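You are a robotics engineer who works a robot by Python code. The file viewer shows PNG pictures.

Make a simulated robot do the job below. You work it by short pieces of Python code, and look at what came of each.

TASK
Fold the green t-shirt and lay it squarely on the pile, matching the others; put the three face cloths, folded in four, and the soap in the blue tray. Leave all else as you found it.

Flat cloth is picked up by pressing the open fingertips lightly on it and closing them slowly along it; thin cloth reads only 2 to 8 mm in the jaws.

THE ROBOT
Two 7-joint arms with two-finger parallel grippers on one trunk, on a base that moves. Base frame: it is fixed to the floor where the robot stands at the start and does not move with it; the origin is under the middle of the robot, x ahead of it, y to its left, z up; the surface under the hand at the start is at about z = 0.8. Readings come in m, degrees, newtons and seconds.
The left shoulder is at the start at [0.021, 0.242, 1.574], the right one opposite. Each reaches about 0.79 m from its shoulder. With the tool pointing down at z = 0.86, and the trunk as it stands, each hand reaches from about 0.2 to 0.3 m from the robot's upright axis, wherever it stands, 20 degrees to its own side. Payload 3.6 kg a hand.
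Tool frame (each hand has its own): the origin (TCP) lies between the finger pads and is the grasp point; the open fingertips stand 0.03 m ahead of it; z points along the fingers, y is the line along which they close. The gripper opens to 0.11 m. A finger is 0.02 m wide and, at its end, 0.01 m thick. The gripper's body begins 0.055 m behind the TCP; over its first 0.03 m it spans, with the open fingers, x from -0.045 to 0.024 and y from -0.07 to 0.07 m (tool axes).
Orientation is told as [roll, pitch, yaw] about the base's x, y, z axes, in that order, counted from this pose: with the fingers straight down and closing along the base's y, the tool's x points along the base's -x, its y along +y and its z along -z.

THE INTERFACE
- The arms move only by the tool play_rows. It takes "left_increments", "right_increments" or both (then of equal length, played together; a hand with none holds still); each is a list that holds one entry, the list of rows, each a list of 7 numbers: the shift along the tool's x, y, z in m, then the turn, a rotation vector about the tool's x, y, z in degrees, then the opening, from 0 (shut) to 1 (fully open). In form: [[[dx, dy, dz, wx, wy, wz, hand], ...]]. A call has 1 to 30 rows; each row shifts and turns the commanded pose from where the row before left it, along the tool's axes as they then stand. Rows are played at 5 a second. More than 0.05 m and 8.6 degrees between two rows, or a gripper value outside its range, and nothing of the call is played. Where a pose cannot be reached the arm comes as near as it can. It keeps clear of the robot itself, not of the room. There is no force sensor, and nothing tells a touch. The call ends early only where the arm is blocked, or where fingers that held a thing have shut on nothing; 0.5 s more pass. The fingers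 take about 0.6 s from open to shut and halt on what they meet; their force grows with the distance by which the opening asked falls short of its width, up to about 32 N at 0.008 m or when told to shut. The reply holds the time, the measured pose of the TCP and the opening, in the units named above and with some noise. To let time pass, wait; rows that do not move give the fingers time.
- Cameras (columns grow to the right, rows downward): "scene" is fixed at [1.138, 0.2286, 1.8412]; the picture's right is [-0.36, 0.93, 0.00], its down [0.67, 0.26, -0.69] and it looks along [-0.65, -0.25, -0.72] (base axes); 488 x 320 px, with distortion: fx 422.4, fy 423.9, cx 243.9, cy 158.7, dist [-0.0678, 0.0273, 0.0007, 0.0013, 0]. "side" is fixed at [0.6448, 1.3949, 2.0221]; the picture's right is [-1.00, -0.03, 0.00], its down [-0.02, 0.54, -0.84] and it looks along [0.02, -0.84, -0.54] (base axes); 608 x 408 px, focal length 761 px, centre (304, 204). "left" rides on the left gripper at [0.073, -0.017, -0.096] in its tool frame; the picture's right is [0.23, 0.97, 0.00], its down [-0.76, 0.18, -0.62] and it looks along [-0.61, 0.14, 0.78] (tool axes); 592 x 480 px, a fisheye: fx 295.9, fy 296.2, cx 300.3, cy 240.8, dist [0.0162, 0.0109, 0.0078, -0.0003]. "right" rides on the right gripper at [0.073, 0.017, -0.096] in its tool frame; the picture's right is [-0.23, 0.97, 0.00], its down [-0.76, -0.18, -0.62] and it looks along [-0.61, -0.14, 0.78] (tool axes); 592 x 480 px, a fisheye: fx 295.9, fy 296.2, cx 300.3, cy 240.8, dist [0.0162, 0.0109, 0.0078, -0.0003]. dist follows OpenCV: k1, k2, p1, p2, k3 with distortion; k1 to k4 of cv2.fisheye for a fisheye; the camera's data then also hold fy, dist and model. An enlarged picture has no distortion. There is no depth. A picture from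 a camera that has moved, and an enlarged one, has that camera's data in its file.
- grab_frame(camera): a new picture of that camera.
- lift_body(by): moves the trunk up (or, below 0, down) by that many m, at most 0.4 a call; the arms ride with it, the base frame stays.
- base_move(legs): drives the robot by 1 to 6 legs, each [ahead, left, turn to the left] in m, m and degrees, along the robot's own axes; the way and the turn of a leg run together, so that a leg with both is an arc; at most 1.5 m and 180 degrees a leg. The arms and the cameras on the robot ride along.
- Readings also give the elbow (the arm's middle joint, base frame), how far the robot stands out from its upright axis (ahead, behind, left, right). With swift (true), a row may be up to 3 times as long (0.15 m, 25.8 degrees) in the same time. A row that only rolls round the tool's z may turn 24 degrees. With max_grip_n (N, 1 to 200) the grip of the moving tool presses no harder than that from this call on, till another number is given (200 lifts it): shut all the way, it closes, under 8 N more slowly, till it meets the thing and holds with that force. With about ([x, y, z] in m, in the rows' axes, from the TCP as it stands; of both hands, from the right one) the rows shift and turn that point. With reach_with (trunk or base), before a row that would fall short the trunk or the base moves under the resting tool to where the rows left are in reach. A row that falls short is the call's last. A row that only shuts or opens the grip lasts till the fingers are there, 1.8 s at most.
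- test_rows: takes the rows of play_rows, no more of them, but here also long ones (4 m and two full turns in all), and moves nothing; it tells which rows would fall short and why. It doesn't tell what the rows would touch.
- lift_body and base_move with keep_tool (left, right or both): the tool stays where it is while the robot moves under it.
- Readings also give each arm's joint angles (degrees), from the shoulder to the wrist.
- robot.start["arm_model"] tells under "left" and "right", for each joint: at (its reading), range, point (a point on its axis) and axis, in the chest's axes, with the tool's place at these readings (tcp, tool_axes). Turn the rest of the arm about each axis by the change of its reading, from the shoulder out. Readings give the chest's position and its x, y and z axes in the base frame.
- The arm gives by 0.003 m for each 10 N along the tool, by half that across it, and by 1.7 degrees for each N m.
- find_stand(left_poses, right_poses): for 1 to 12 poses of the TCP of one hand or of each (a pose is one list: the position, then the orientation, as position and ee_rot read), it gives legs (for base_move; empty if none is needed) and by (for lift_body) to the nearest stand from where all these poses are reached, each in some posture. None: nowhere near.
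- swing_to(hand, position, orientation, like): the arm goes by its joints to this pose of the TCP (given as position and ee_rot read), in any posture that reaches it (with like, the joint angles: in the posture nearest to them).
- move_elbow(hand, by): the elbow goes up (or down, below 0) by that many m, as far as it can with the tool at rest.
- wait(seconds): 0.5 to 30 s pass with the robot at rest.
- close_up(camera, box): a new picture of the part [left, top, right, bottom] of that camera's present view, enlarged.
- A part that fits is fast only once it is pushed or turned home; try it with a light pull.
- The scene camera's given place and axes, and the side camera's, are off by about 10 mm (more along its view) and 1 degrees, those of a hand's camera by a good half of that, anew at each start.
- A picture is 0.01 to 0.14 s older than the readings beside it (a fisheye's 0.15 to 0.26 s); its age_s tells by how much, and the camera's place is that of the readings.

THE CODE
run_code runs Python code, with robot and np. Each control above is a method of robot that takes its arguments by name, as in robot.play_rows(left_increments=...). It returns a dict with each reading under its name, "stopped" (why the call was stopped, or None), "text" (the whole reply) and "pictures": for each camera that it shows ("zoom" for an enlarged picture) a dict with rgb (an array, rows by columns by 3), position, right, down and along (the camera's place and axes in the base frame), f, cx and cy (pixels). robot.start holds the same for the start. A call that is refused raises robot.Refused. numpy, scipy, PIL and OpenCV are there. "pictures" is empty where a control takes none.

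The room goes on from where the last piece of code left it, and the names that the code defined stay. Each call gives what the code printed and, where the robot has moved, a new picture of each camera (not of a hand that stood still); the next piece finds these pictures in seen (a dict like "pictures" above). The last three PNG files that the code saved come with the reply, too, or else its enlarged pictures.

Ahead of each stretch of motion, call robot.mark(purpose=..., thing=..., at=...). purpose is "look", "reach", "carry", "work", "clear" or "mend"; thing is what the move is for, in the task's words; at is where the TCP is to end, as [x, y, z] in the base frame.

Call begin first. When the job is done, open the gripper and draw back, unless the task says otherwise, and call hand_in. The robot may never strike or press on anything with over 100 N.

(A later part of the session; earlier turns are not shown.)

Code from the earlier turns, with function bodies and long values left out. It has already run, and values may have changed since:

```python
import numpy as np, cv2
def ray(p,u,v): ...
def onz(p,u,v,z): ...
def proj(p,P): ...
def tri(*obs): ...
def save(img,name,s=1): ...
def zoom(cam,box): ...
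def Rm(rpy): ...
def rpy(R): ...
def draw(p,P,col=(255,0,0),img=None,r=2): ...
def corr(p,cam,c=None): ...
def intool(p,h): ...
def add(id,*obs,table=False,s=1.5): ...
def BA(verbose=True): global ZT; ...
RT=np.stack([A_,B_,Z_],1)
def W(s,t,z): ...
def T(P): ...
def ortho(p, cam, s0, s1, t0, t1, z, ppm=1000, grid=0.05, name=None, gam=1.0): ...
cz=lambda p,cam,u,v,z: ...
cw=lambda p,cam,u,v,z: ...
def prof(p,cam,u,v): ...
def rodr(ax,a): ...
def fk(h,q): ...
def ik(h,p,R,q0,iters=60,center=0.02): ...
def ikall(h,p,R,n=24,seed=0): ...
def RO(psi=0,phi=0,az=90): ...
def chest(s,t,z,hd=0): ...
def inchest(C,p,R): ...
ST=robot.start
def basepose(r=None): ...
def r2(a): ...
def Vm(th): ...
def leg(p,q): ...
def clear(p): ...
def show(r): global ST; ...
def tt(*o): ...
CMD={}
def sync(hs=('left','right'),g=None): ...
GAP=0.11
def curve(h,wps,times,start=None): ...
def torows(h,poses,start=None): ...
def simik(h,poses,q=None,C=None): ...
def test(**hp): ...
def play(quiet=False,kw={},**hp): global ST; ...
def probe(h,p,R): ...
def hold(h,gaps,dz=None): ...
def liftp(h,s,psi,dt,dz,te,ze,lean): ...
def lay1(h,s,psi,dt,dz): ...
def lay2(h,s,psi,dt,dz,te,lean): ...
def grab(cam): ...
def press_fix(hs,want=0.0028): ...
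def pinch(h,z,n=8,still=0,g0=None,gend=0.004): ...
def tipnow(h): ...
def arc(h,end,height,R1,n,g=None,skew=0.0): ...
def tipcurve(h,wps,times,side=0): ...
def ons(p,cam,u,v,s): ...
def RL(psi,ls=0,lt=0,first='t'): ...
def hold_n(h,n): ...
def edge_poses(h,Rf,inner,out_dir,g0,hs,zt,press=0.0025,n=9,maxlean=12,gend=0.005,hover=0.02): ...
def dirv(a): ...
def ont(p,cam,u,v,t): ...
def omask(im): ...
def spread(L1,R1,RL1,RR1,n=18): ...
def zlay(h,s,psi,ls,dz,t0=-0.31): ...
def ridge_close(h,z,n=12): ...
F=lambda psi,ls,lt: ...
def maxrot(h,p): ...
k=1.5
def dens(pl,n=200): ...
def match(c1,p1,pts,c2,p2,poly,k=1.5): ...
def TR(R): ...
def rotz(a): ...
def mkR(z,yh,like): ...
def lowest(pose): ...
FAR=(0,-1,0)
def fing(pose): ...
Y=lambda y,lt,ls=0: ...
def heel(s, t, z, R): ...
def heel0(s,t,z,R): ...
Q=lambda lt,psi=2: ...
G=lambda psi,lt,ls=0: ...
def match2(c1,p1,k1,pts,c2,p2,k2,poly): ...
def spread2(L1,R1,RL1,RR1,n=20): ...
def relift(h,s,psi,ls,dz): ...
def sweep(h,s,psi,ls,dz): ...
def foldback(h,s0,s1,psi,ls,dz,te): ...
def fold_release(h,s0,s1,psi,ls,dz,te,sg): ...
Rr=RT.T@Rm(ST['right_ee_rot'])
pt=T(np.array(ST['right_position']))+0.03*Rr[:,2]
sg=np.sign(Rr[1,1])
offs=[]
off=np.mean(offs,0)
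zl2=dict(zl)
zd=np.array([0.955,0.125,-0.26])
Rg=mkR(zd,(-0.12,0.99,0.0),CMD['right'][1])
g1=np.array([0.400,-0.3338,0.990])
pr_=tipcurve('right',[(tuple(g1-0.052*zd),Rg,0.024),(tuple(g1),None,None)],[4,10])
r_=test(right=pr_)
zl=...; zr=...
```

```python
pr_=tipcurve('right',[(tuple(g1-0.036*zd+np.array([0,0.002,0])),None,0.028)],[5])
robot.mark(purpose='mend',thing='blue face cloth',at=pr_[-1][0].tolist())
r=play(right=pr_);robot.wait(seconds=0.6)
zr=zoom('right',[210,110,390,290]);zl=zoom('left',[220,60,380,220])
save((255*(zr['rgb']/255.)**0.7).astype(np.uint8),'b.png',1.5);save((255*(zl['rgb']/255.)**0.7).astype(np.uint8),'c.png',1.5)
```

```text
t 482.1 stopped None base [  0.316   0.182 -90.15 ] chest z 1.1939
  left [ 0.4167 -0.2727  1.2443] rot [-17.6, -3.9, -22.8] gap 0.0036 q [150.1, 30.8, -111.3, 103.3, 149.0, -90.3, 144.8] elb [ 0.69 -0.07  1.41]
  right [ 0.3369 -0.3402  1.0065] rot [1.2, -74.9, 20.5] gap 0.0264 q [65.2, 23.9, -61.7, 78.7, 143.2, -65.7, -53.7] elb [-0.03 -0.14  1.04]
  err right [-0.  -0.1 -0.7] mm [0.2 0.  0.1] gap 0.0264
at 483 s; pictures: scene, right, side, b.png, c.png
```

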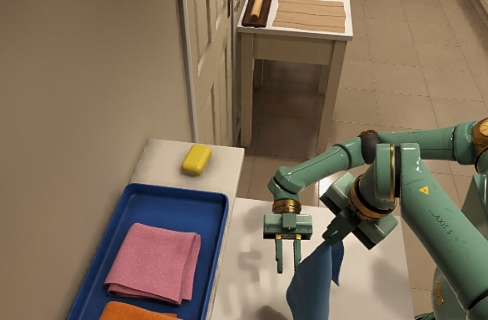

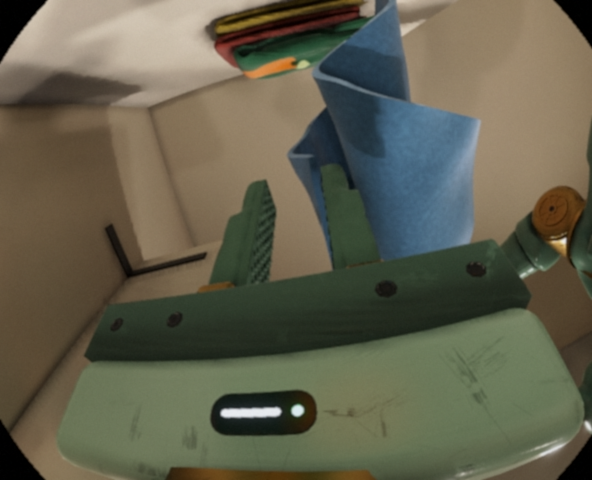

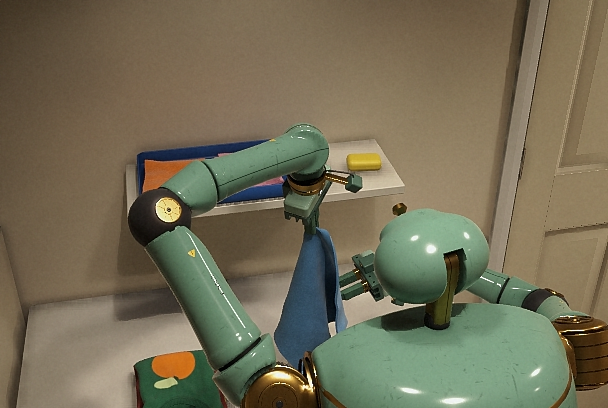

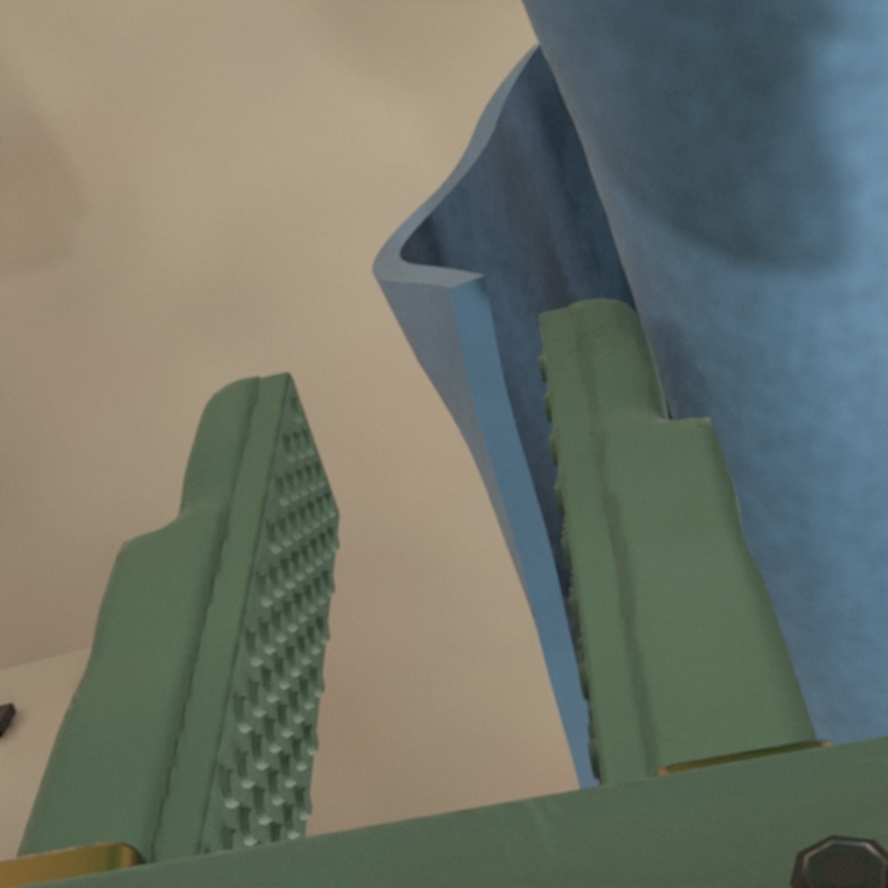

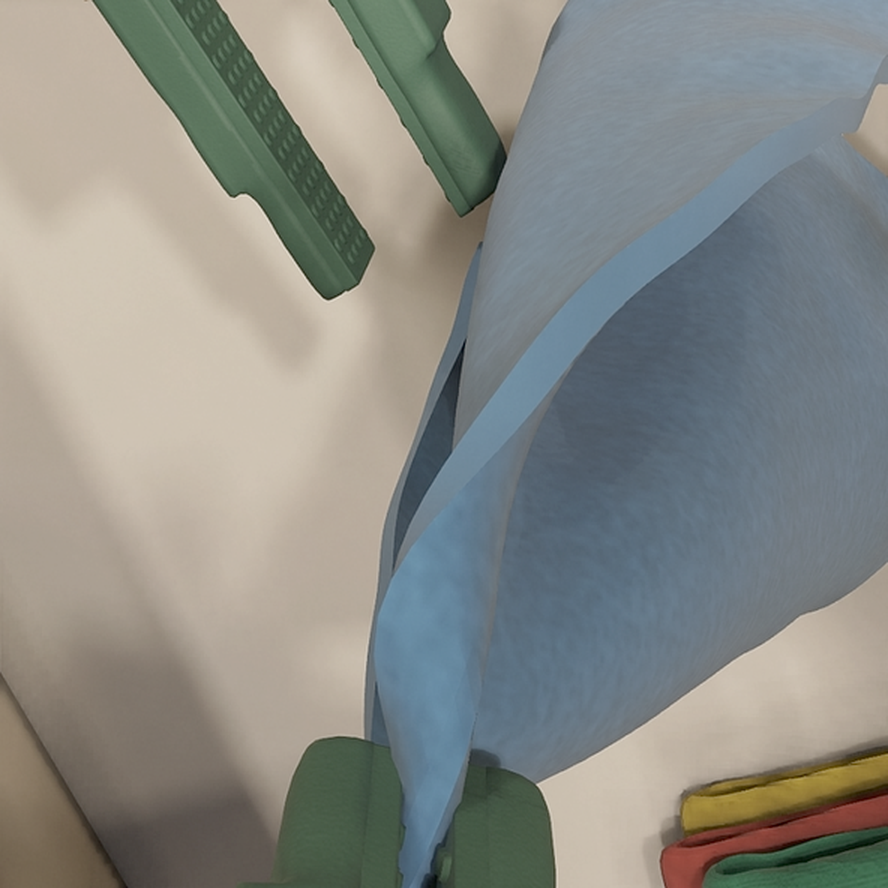

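```python
Rr=RT.T@Rm(ST['right_ee_rot']);pt=T(np.array(ST['right_position']))+0.03*Rr[:,2];sg=np.sign(Rr[1,1])
P=pt+Rr@np.array([-0.01,ST['right_finger_gap']/2,0]);q=cz(zl,'left',461/k,215/k,P[2]);print(P-q)
P2=pt+Rr@np.array([0.01,-ST['right_finger_gap']/2,0]);q2=cz(zl,'left',375/k,252/k,P2[2]);print(P2-q2)
off=((P-q)+(P2-q2))/2;zl2=dict(zl);zl2['position']=(np.array(zl['position'])+RT@off).tolist()
c,res=tt(('right',zr,468/k,281/k),('left',zl2,481/k,243/k));print(c,res,Rr.T@(c-pt))
def ontool(pic,u,v,zt):
    q=corr(pic,'right');A=onz(q,u,v,0.9);o=np.array(q['position']);d=(A-o);d/=np.linalg.norm(d)
    o=Rr.T@(T(o)-pt);d=Rr.T@(RT.T@d);return (o+d*(zt-o[2])/d[2]).round(4)
for nm,pts,zt in [('edge inner face',[(485,277),(503,380),(527,470),(560,590)],0.018),('edge outer',[(453,288),(472,400),(500,500)],0.018),('pad',[(540,315),(548,400),(562,520)],0.0),('lobe',[(600,210),(635,305),(665,410)],0.0),('lobe',[(600,210),(635,305),(665,410)],0.012),('bend',[(402,258)],0.055)]:
    print(nm,[ontool(zr,u/k,v/k,zt) for u,v in pts])
```

```text
[0.0025 0.0032 0.    ]
[0.0016 0.0064 0.    ]
[ 0.3732 -0.3277  0.9857] [0.0006, 0.0006] [0.0104 0.0075 0.0118]
edge inner face [array([0.0074, 0.0086, 0.018 ]), array([-0.0063,  0.0078,  0.018 ]), array([-0.0199,  0.0082,  0.018 ]), array([-0.0404,  0.0088,  0.018 ])]
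edge outer [array([0.007 , 0.0046, 0.018 ]), array([-0.0081,  0.0034,  0.018 ]), array([-0.0237,  0.0038,  0.018 ])]
pad [array([0.0097, 0.0144, 0.    ]), array([-0.0005,  0.0134,  0.    ]), array([-0.0166,  0.012 ,  0.    ])]
lobe [array([0.0194, 0.0225, 0.    ]), array([0.0084, 0.0244, 0.    ]), array([-0.0049,  0.0259,  0.    ])]
lobe [array([0.0146, 0.023 , 0.012 ]), array([0.0026, 0.0251, 0.012 ]), array([-0.0119,  0.0267,  0.012 ])]
bend [array([-0.0029, -0.0048,  0.055 ])]
at 483 s; pictures: none, as the robot has not moved
```

```python
Rt_=TR(CMD['right'][1]);tp=tipnow('right')
pr_=tipcurve('right',[(tuple(tp+Rt_@np.array([-0.002,0.0003,0.021])),None,None),(tuple(tp+Rt_@np.array([-0.004,-0.004,0.041])),None,None)],[5,9])
robot.mark(purpose='reach',thing='blue face cloth',at=pr_[-1][0].tolist())
r=play(right=pr_)
zr=zoom('right',[210,110,390,290])
save((255*(zr['rgb']/255.)**0.7).astype(np.uint8),'b.png',1.3)
```

```text
t 485.5 stopped None base [  0.316   0.182 -90.15 ] chest z 1.1937
  left [ 0.4167 -0.2727  1.2443] rot [-17.6, -3.9, -22.8] gap 0.0036 q [150.2, 30.8, -111.2, 103.3, 149.0, -90.3, 144.8] elb [ 0.69 -0.07  1.41]
  right [ 0.378  -0.3393  0.9992] rot [1.1, -74.9, 20.7] gap 0.0264 q [66.1, 18.4, -64.2, 75.4, 140.6, -62.0, -54.7] elb [-0.   -0.15  1.04]
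  err right [ 0.3 -0.5 -1.1] mm [0.1 0.  0.2] gap 0.0264
at 486 s; pictures: scene, right, side, b.png
```

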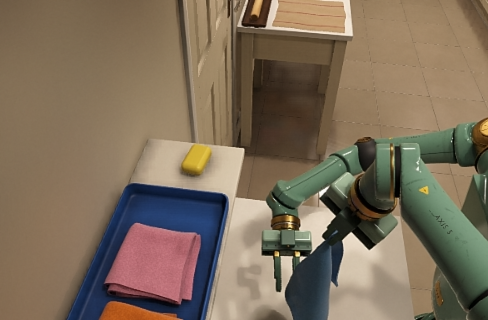

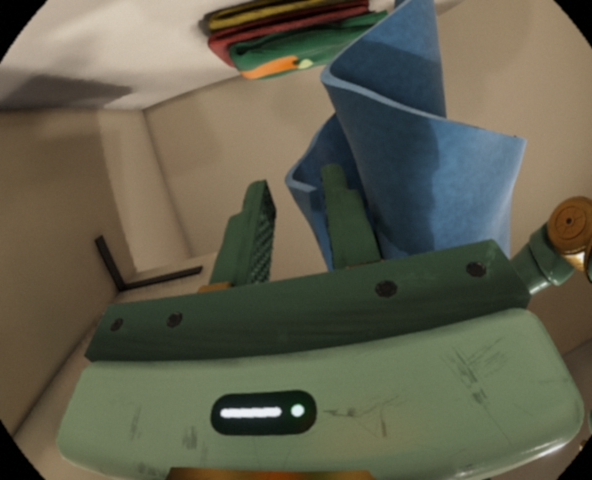

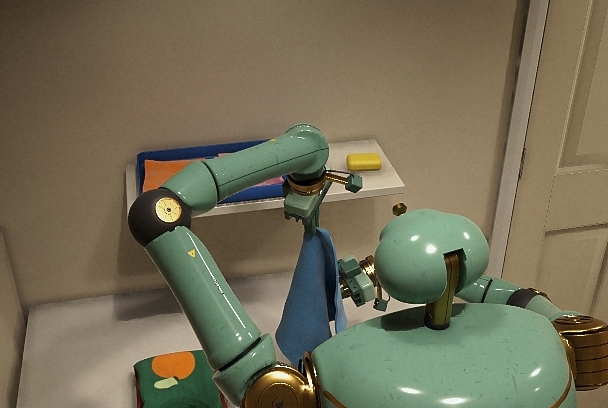

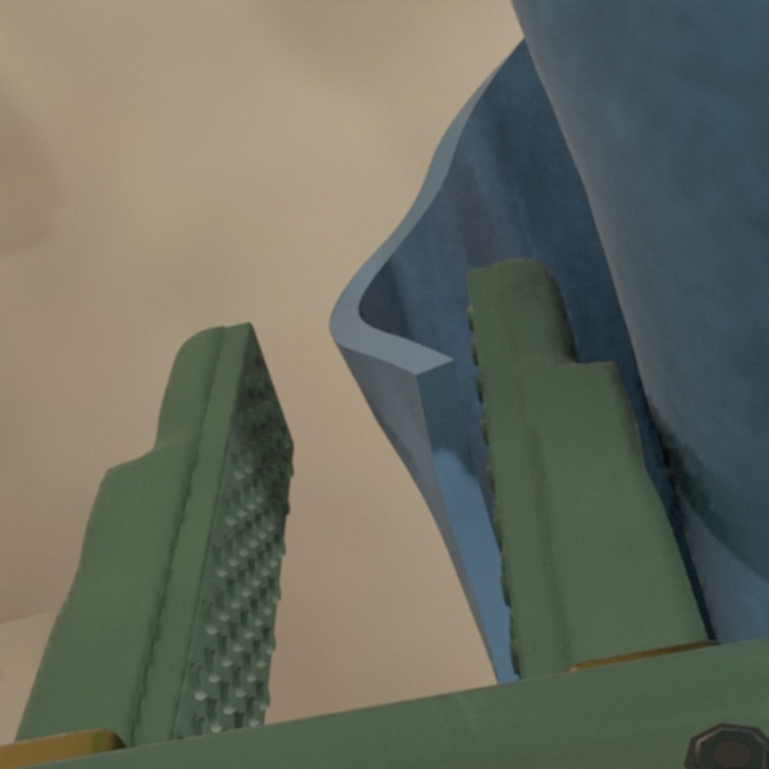

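```python
Rt_=TR(CMD['right'][1]);tp=tipnow('right')
pr_=tipcurve('right',[(tuple(tp+Rt_@np.array([0,0.004,0.001])),None,0.0)],[3])
r=play(right=pr_+[pr_[-1]])
print(tipnow('left'),tipnow('right'),np.linalg.norm(tipnow('left')-tipnow('right')))
pl_,pr_=spread((0.40,-0.35,1.089),(0.170,-0.35,1.085),F(-90,28,12),F(90,-8,12),24)
print(maxrot('left',pl_),maxrot('right',pr_));r_=test(left=pl_,right=pr_)
for a,b in zip(pl_[::3],pr_[::3]): print(T(a[0]+0.03*a[1][:,2]).round(3),T(b[0]+0.03*b[1][:,2]).round(3))
```

```text
t 487.7 stopped None base [  0.316   0.182 -90.15 ] chest z 1.1937
  left [ 0.4167 -0.2727  1.2443] rot [-17.6, -3.9, -22.8] gap 0.0036 q [150.2, 30.8, -111.2, 103.3, 149.0, -90.3, 144.8] elb [ 0.69 -0.07  1.41]
  right [ 0.3788 -0.3349  0.9991] rot [1.9, -74.9, 19.8] gap 0.0029 q [65.8, 18.9, -64.4, 76.8, 140.0, -61.0, -54.0] elb [-0.01 -0.15  1.04]
  err right [ 0.7 -0.2 -1. ] mm [0.4 0.  0.1] gap 0.0029
[ 0.41  -0.28   1.215] [ 0.4069 -0.3309  0.9923] 0.22849068649340412
(np.float64(0.0103), np.float64(7.76)) (np.float64(0.0166), np.float64(3.73))
every row is in reach
[ 0.41  -0.281  1.215] [ 0.4   -0.332  0.992]
[ 0.409 -0.288  1.214] [ 0.367 -0.338  0.995]
[ 0.408 -0.297  1.21 ] [ 0.322 -0.344  1.003]
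[ 0.406 -0.307  1.199] [ 0.273 -0.348  1.017]
[ 0.404 -0.319  1.181] [ 0.229 -0.351  1.036]
[ 0.403 -0.33   1.155] [ 0.197 -0.352  1.056]
[ 0.402 -0.339  1.127] [ 0.179 -0.351  1.072]
[ 0.4   -0.347  1.101] [ 0.171 -0.35   1.082]
at 488 s; pictures: scene, right, side
```

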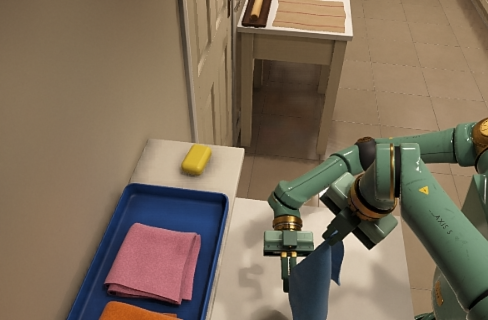

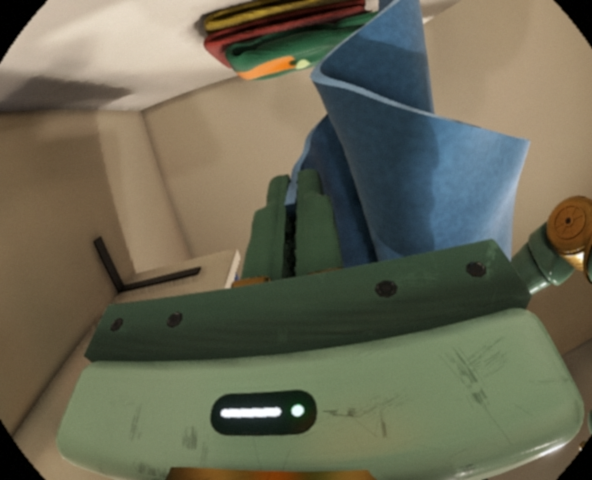

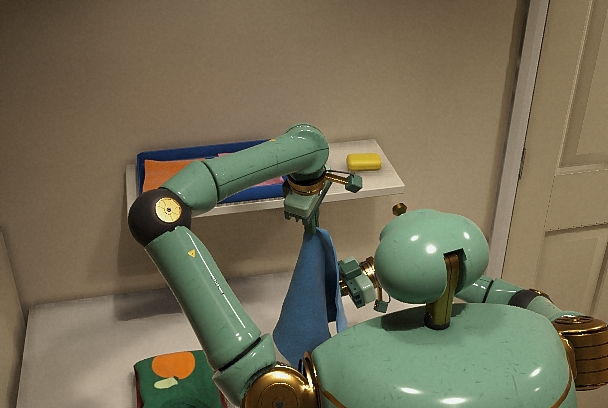

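```python
pl_,pr_=spread((0.399,-0.35,1.092),(0.172,-0.35,1.088),F(-90,28,12),F(90,-8,12),24)
robot.mark(purpose='work',thing='blue face cloth',at=pl_[-1][0].tolist())
r=play(left=pl_,right=pr_)
zs=zoom('side',[270,210,460,340]);zc=zoom('scene',[220,130,400,300]);zl=zoom('left',[200,0,380,260]);
save(zs['rgb'],'a.png',1.5);save(zc['rgb'],'b.png',1.5);save((255*(zl['rgb']/255.)**0.7).astype(np.uint8),'c.png',1.2)
```

```text
t 493.2 stopped None base [  0.316   0.182 -90.15 ] chest z 1.1936
  left [ 0.4162 -0.3479  1.12  ] rot [14.5, -27.2, -172.8] gap 0.0036 q [100.5, 40.1, -76.2, 99.7, 124.0, -88.6, -6.7] elb [ 0.73 -0.15  1.21]
  right [ 0.1679 -0.3447  1.1158] rot [-11.8, -7.7, 16.2] gap 0.0029 q [113.6, 37.3, -90.9, 98.1, 128.5, -101.1, 1.2] elb [-0.09 -0.14  1.26]
  err left [ 3.1 -3.4  2.1] mm [-0.9 -0.  -0.2] gap 0.0036
  err right [ 0.1 -0.9 -1.3] mm [0.3 0.1 0.4] gap 0.0029
at 494 s; pictures: scene, right, left, side, a.png, b.png, c.png
```

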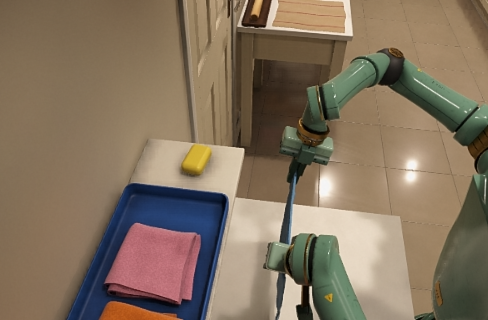

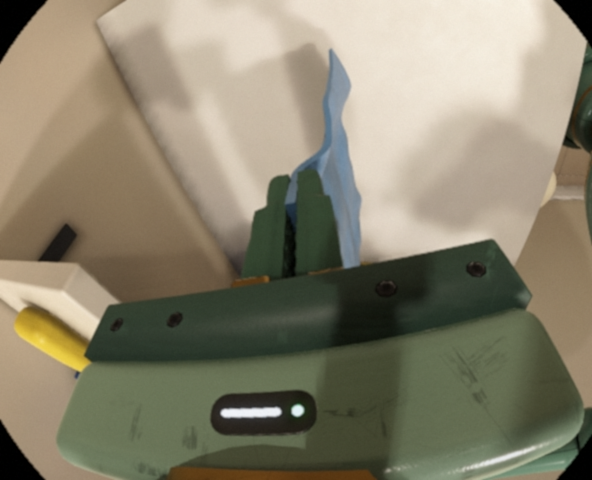

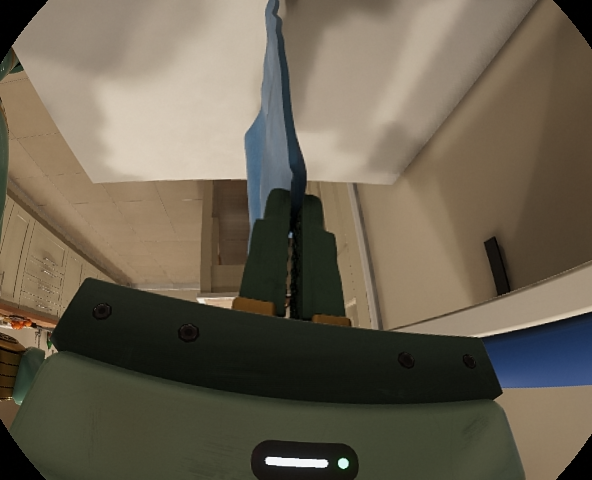

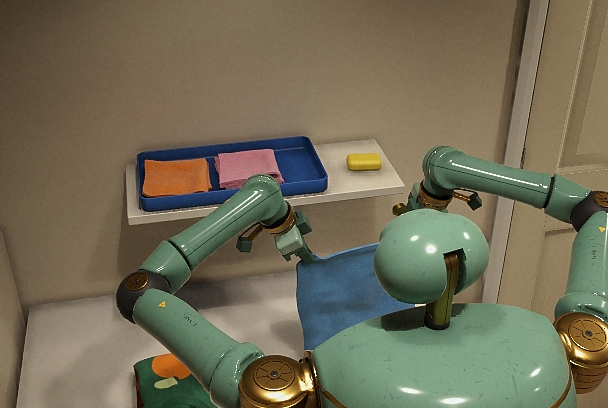

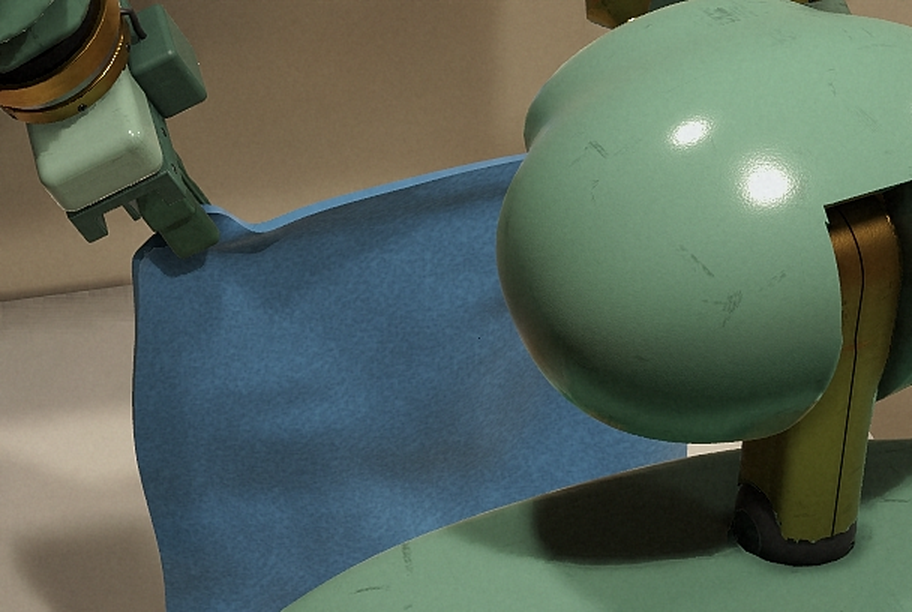

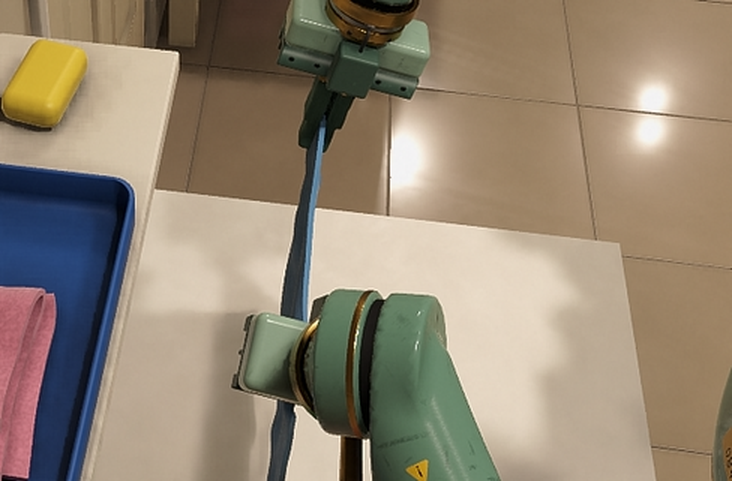

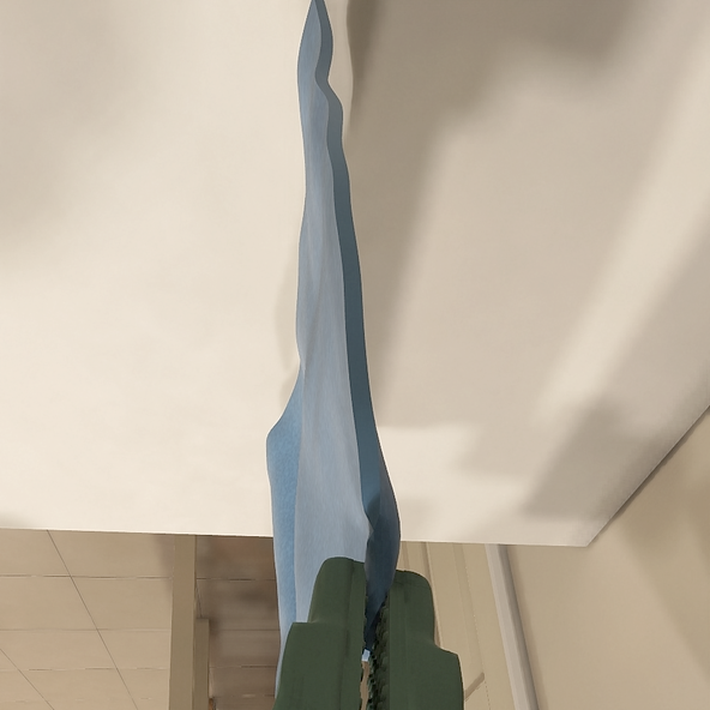

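```python
ST=robot.wait(seconds=0.5);sync(['left']);CMD['left'][2]=0;CMD['left'][0]=CMD['left'][0]-np.array([0,0,0.001])
print(ont(zs,'side',133/k,400/k,-0.35),ont(zs,'side',258/k,228/k,-0.35),ont(zs,'side',500/k,158/k,-0.35),tipnow('left'))
pl_=sweep('left',0.401,-90,28,0.007);pr_=sweep('right',0.171,90,-8,-0.004)
print(maxrot('left',pl_),maxrot('right',pr_));r_=test(left=pl_,right=pr_)
if 'every row' in r_['text']:
    robot.mark(purpose='work',thing='blue face cloth',at=pl_[-1][0].tolist())
    r=play(left=pl_,right=pr_)
    pl=grab('left');pr=grab('right');zc=zoom('scene',[250,200,430,320])
    save(pl['rgb'],'a.png',1.5);save(pr['rgb'],'b.png',1.5);save(zc['rgb'],'c.png',1.5)
```

```text
[ 0.43   -0.35    1.0002] [ 0.373  -0.35    1.0875] [ 0.2627 -0.35    1.1084] [ 0.4018 -0.3533  1.0928]
(np.float64(0.0163), np.float64(2.0)) (np.float64(0.0163), np.float64(2.0))
every row is in reach
t 500.0 stopped None base [  0.316   0.182 -90.15 ] chest z 1.1936
  left [ 0.4154 -0.2022  0.9647] rot [7.1, -28.0, -169.3] gap 0.0036 q [81.2, 51.7, -83.9, 131.0, 97.7, -73.7, 7.8] elb [ 0.78 -0.1   1.13]
  right [ 0.1672 -0.2022  0.9553] rot [-6.1, -7.9, 15.3] gap 0.0029 q [97.4, 47.4, -99.5, 130.4, 103.7, -88.2, 19.3] elb [-0.14 -0.12  1.18]
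  err left [0.3 0.1 1.4] mm [-0.3  0.2 -0.1] gap 0.0036
  err right [ 0.4 -0.3 -0.2] mm [-0.   0.1  0.3] gap 0.0029
at 500 s; pictures: scene, right, left, side, a.png, b.png, c.png
```

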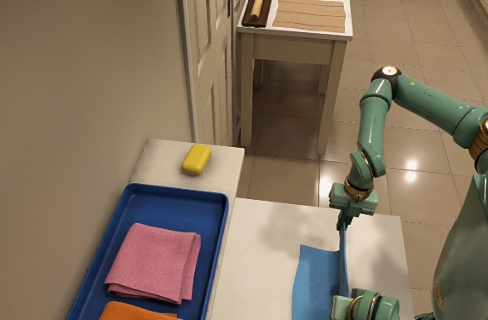

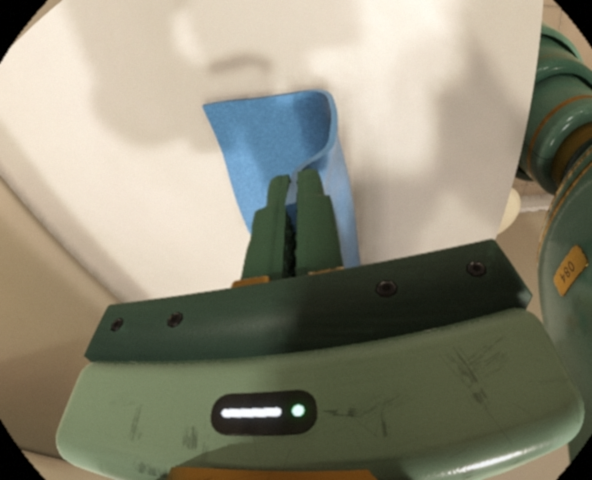

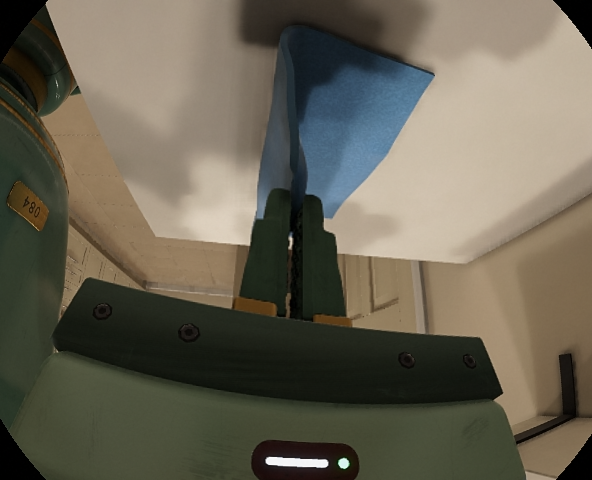

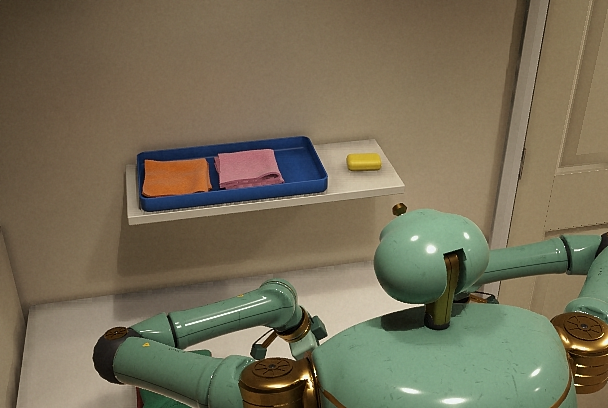

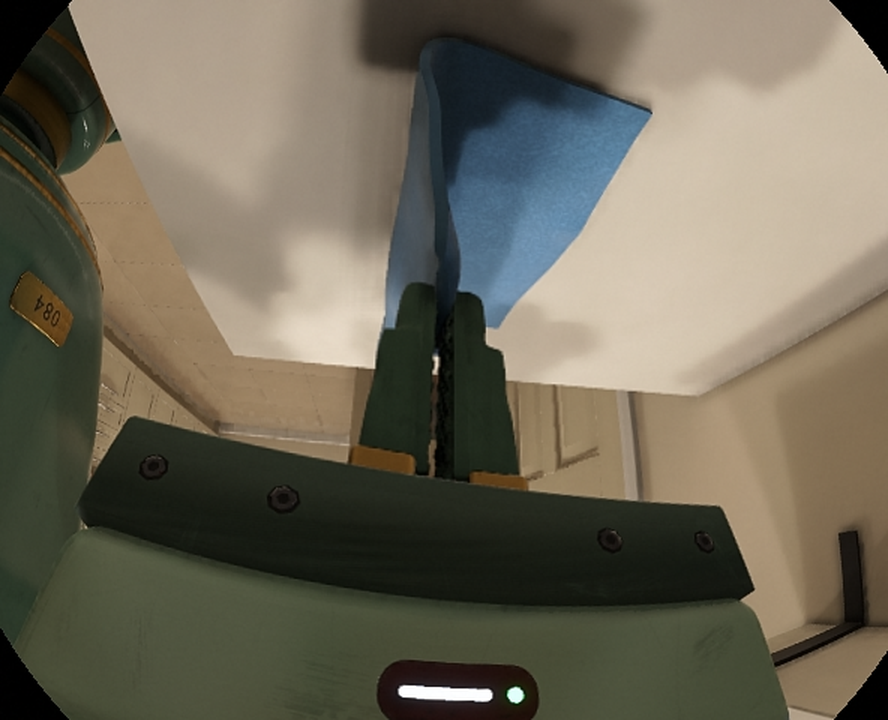

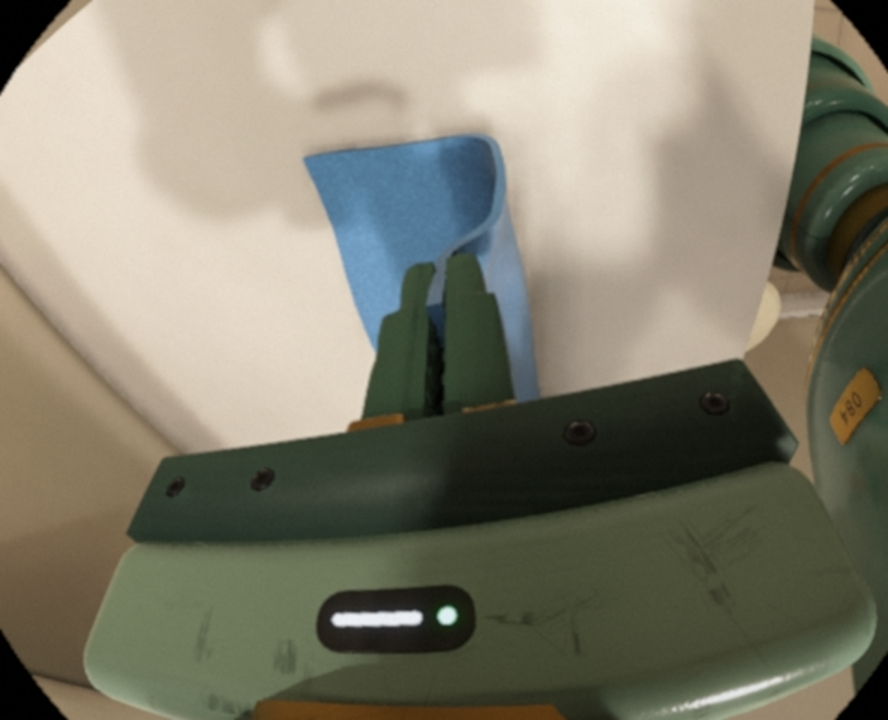

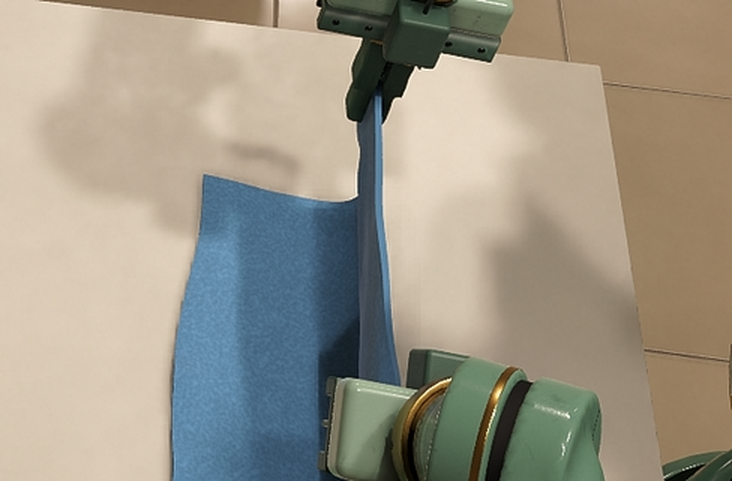

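```python
print(cz(pl,'left',652/k,112/k,0.8075))
print(cz(pr,'right',304/k,158/k,0.803))
print(tipnow('left'), tipnow('right'))
```

```text
[ 0.4237 -0.3176  0.8075]
[ 0.1527 -0.2959  0.803 ]
[ 0.401 -0.205  0.937] [ 0.171 -0.205  0.926]
at 500 s; pictures: none, as the robot has not moved
```

```python
pl=grab('left');pr=grab('right');ps=grab('scene');pd=grab('side')
save(pl['rgb'],'a.png',1.5);save(pr['rgb'],'b.png',1.5)
print(T(CMD['left'][0]),CMD['left'][2]*GAP,CMD['right'][2]*GAP)
save(np.vstack([np.pad(ps['rgb'],((0,0),(0,120),(0,0))),pd['rgb']]),'c.png',1.5)
```

```text
[ 0.4151 -0.2022  0.9633] 0.0 0.0
at 500 s; pictures: a.png, b.png, c.png
```

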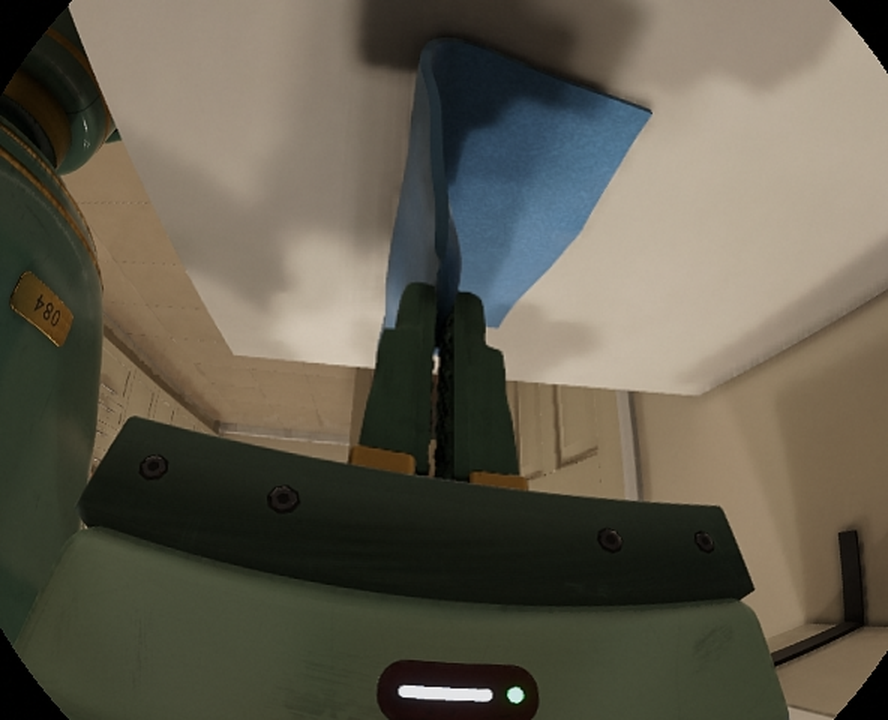

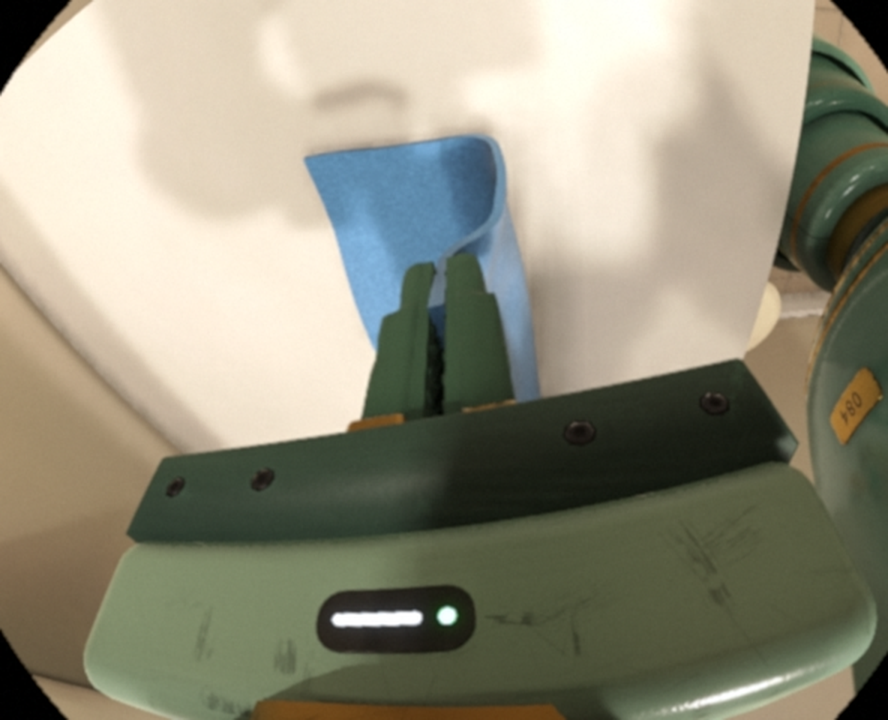

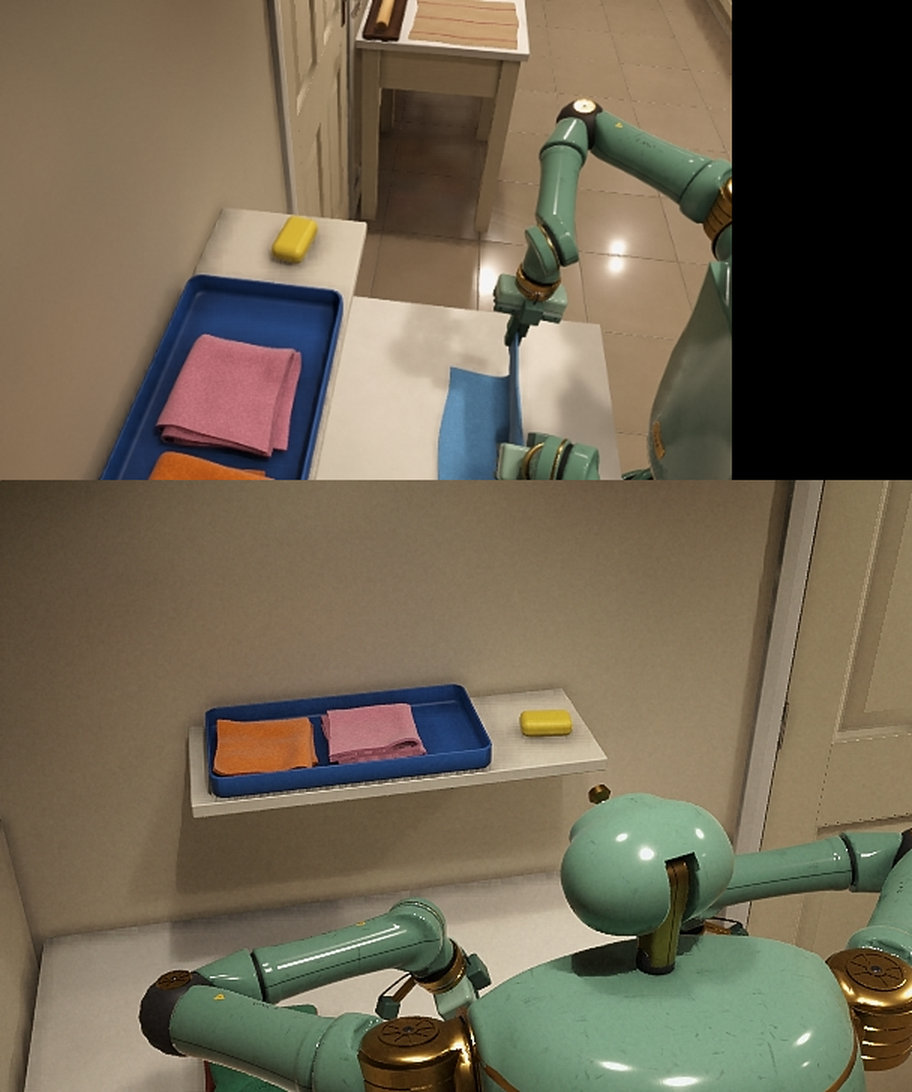

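```python
a=ortho(pl,'left',0.1,0.5,-0.38,-0.12,0.8075,1800,0.02);b=ortho(pr,'right',0.1,0.5,-0.38,-0.12,0.803,1800,0.02);c=ortho(ps,'scene',0.1,0.5,-0.38,-0.12,0.806,1800,0.02)
save(np.vstack([a,b]),'a.png');save(c,'b.png')
zl=zoom('left',[230,130,370,250]);save(zl['rgb'],'c.png')
```

```text
at 500 s; pictures: a.png, b.png, c.png
```

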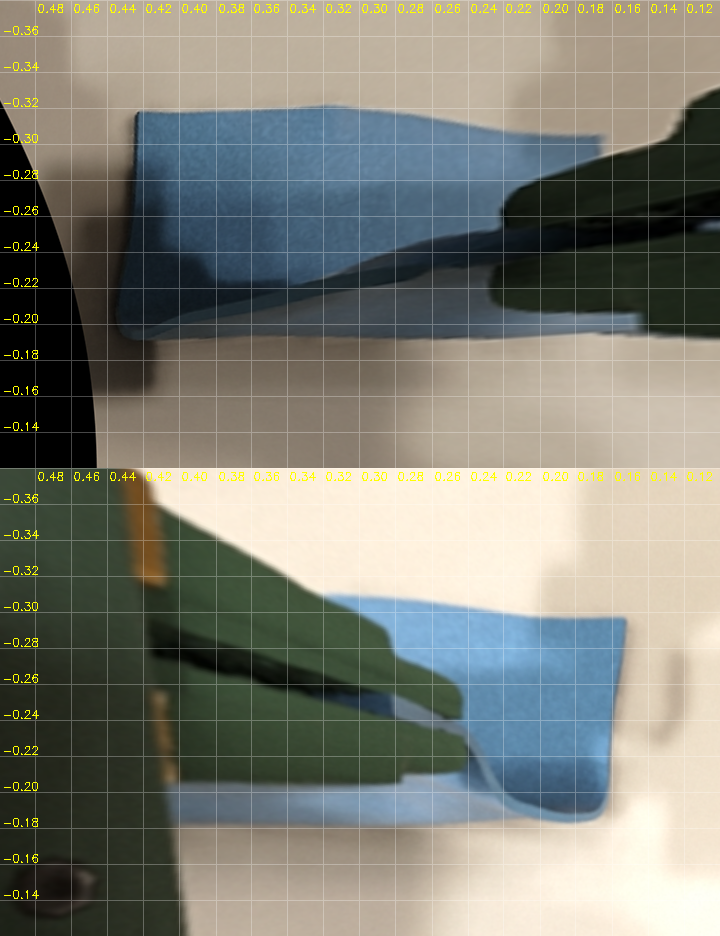

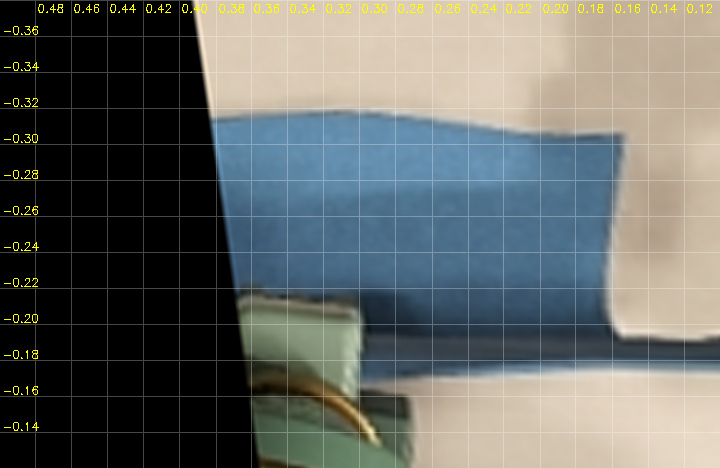

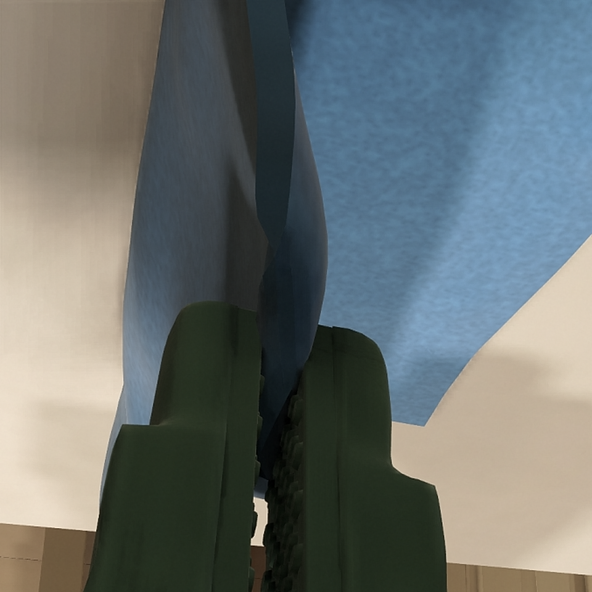

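```python
fr=fold_release('right',0.171,0.169,90,-8,-0.004,-0.299,-1)
tl=-0.318+0.026
fl=tipcurve('left',[((0.399,tl+0.073,0.902),F(-90,28,-12),None),((0.398,tl+0.029,0.858),F(-90,28,-28),None),((0.397,tl,0.824),F(-90,28,-35),0.0)],[4,8,13],side=FAR)
print(maxrot('left',fl),maxrot('right',fr[:13]),fing(fl[-1]),fing(fr[12]),lowest(fl[-1]),lowest(fr[12]))
print([np.linalg.norm((a[0]+0.03*a[1][:,2])-(b[0]+0.03*b[1][:,2])).round(3) for a,b in zip(fl,fr)])
r=test(left=fl,right=fr[:13])
if 'every row' in r['text']:
    robot.mark(purpose='work',thing='blue face cloth',at=list(fl[-1][0]))
    r=play(left=fl,right=fr[:13])
    pl=grab('left');pr=grab('right');ps=grab('scene')
    save(pl['rgb'],'a.png',1.5);save(pr['rgb'],'b.png',1.5);save(zoom('scene',[260,200,420,320])['rgb'],'c.png')
```

```text
(np.float64(0.0195), np.float64(4.5)) (np.float64(0.0203), np.float64(4.5)) [np.float64(0.817), np.float64(0.825)] [np.float64(0.8167), np.float64(0.8087)] (np.float64(0.84), array([ 0.521, -0.331,  0.891])) (np.float64(0.843), array([ 0.079, -0.335,  0.911]))
[np.float64(0.23), np.float64(0.23), np.float64(0.23), np.float64(0.23), np.float64(0.23), np.float64(0.23), np.float64(0.23), np.float64(0.23), np.float64(0.23), np.float64(0.229), np.float64(0.229), np.float64(0.229), np.float64(0.229)]
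every row is in reach
t 503.5 stopped None base [  0.316   0.182 -90.15 ] chest z 1.1936
  left [ 0.4112 -0.3028  0.851 ] rot [-38.1, -22.6, -149.2] gap 0.0036 q [75.1, 23.3, -87.2, 60.4, 148.9, -101.1, -19.5] elb [ 0.65 -0.17  1.08]
  right [ 0.1646 -0.2872  0.8403] rot [35.3, -6.5, 9.7] gap 0.0029 q [82.8, 21.4, -101.9, 60.9, 149.6, -109.9, -16.3] elb [-0.02 -0.18  1.11]
  err left [ 0.1 -0.9  1.6] mm [-0.3 -0.1 -0.2] gap 0.0036
  err right [-0.3 -0.5 -0.8] mm [0.  0.  0.2] gap 0.0029
at 504 s; pictures: scene, right, left, side, a.png, b.png, c.png
```

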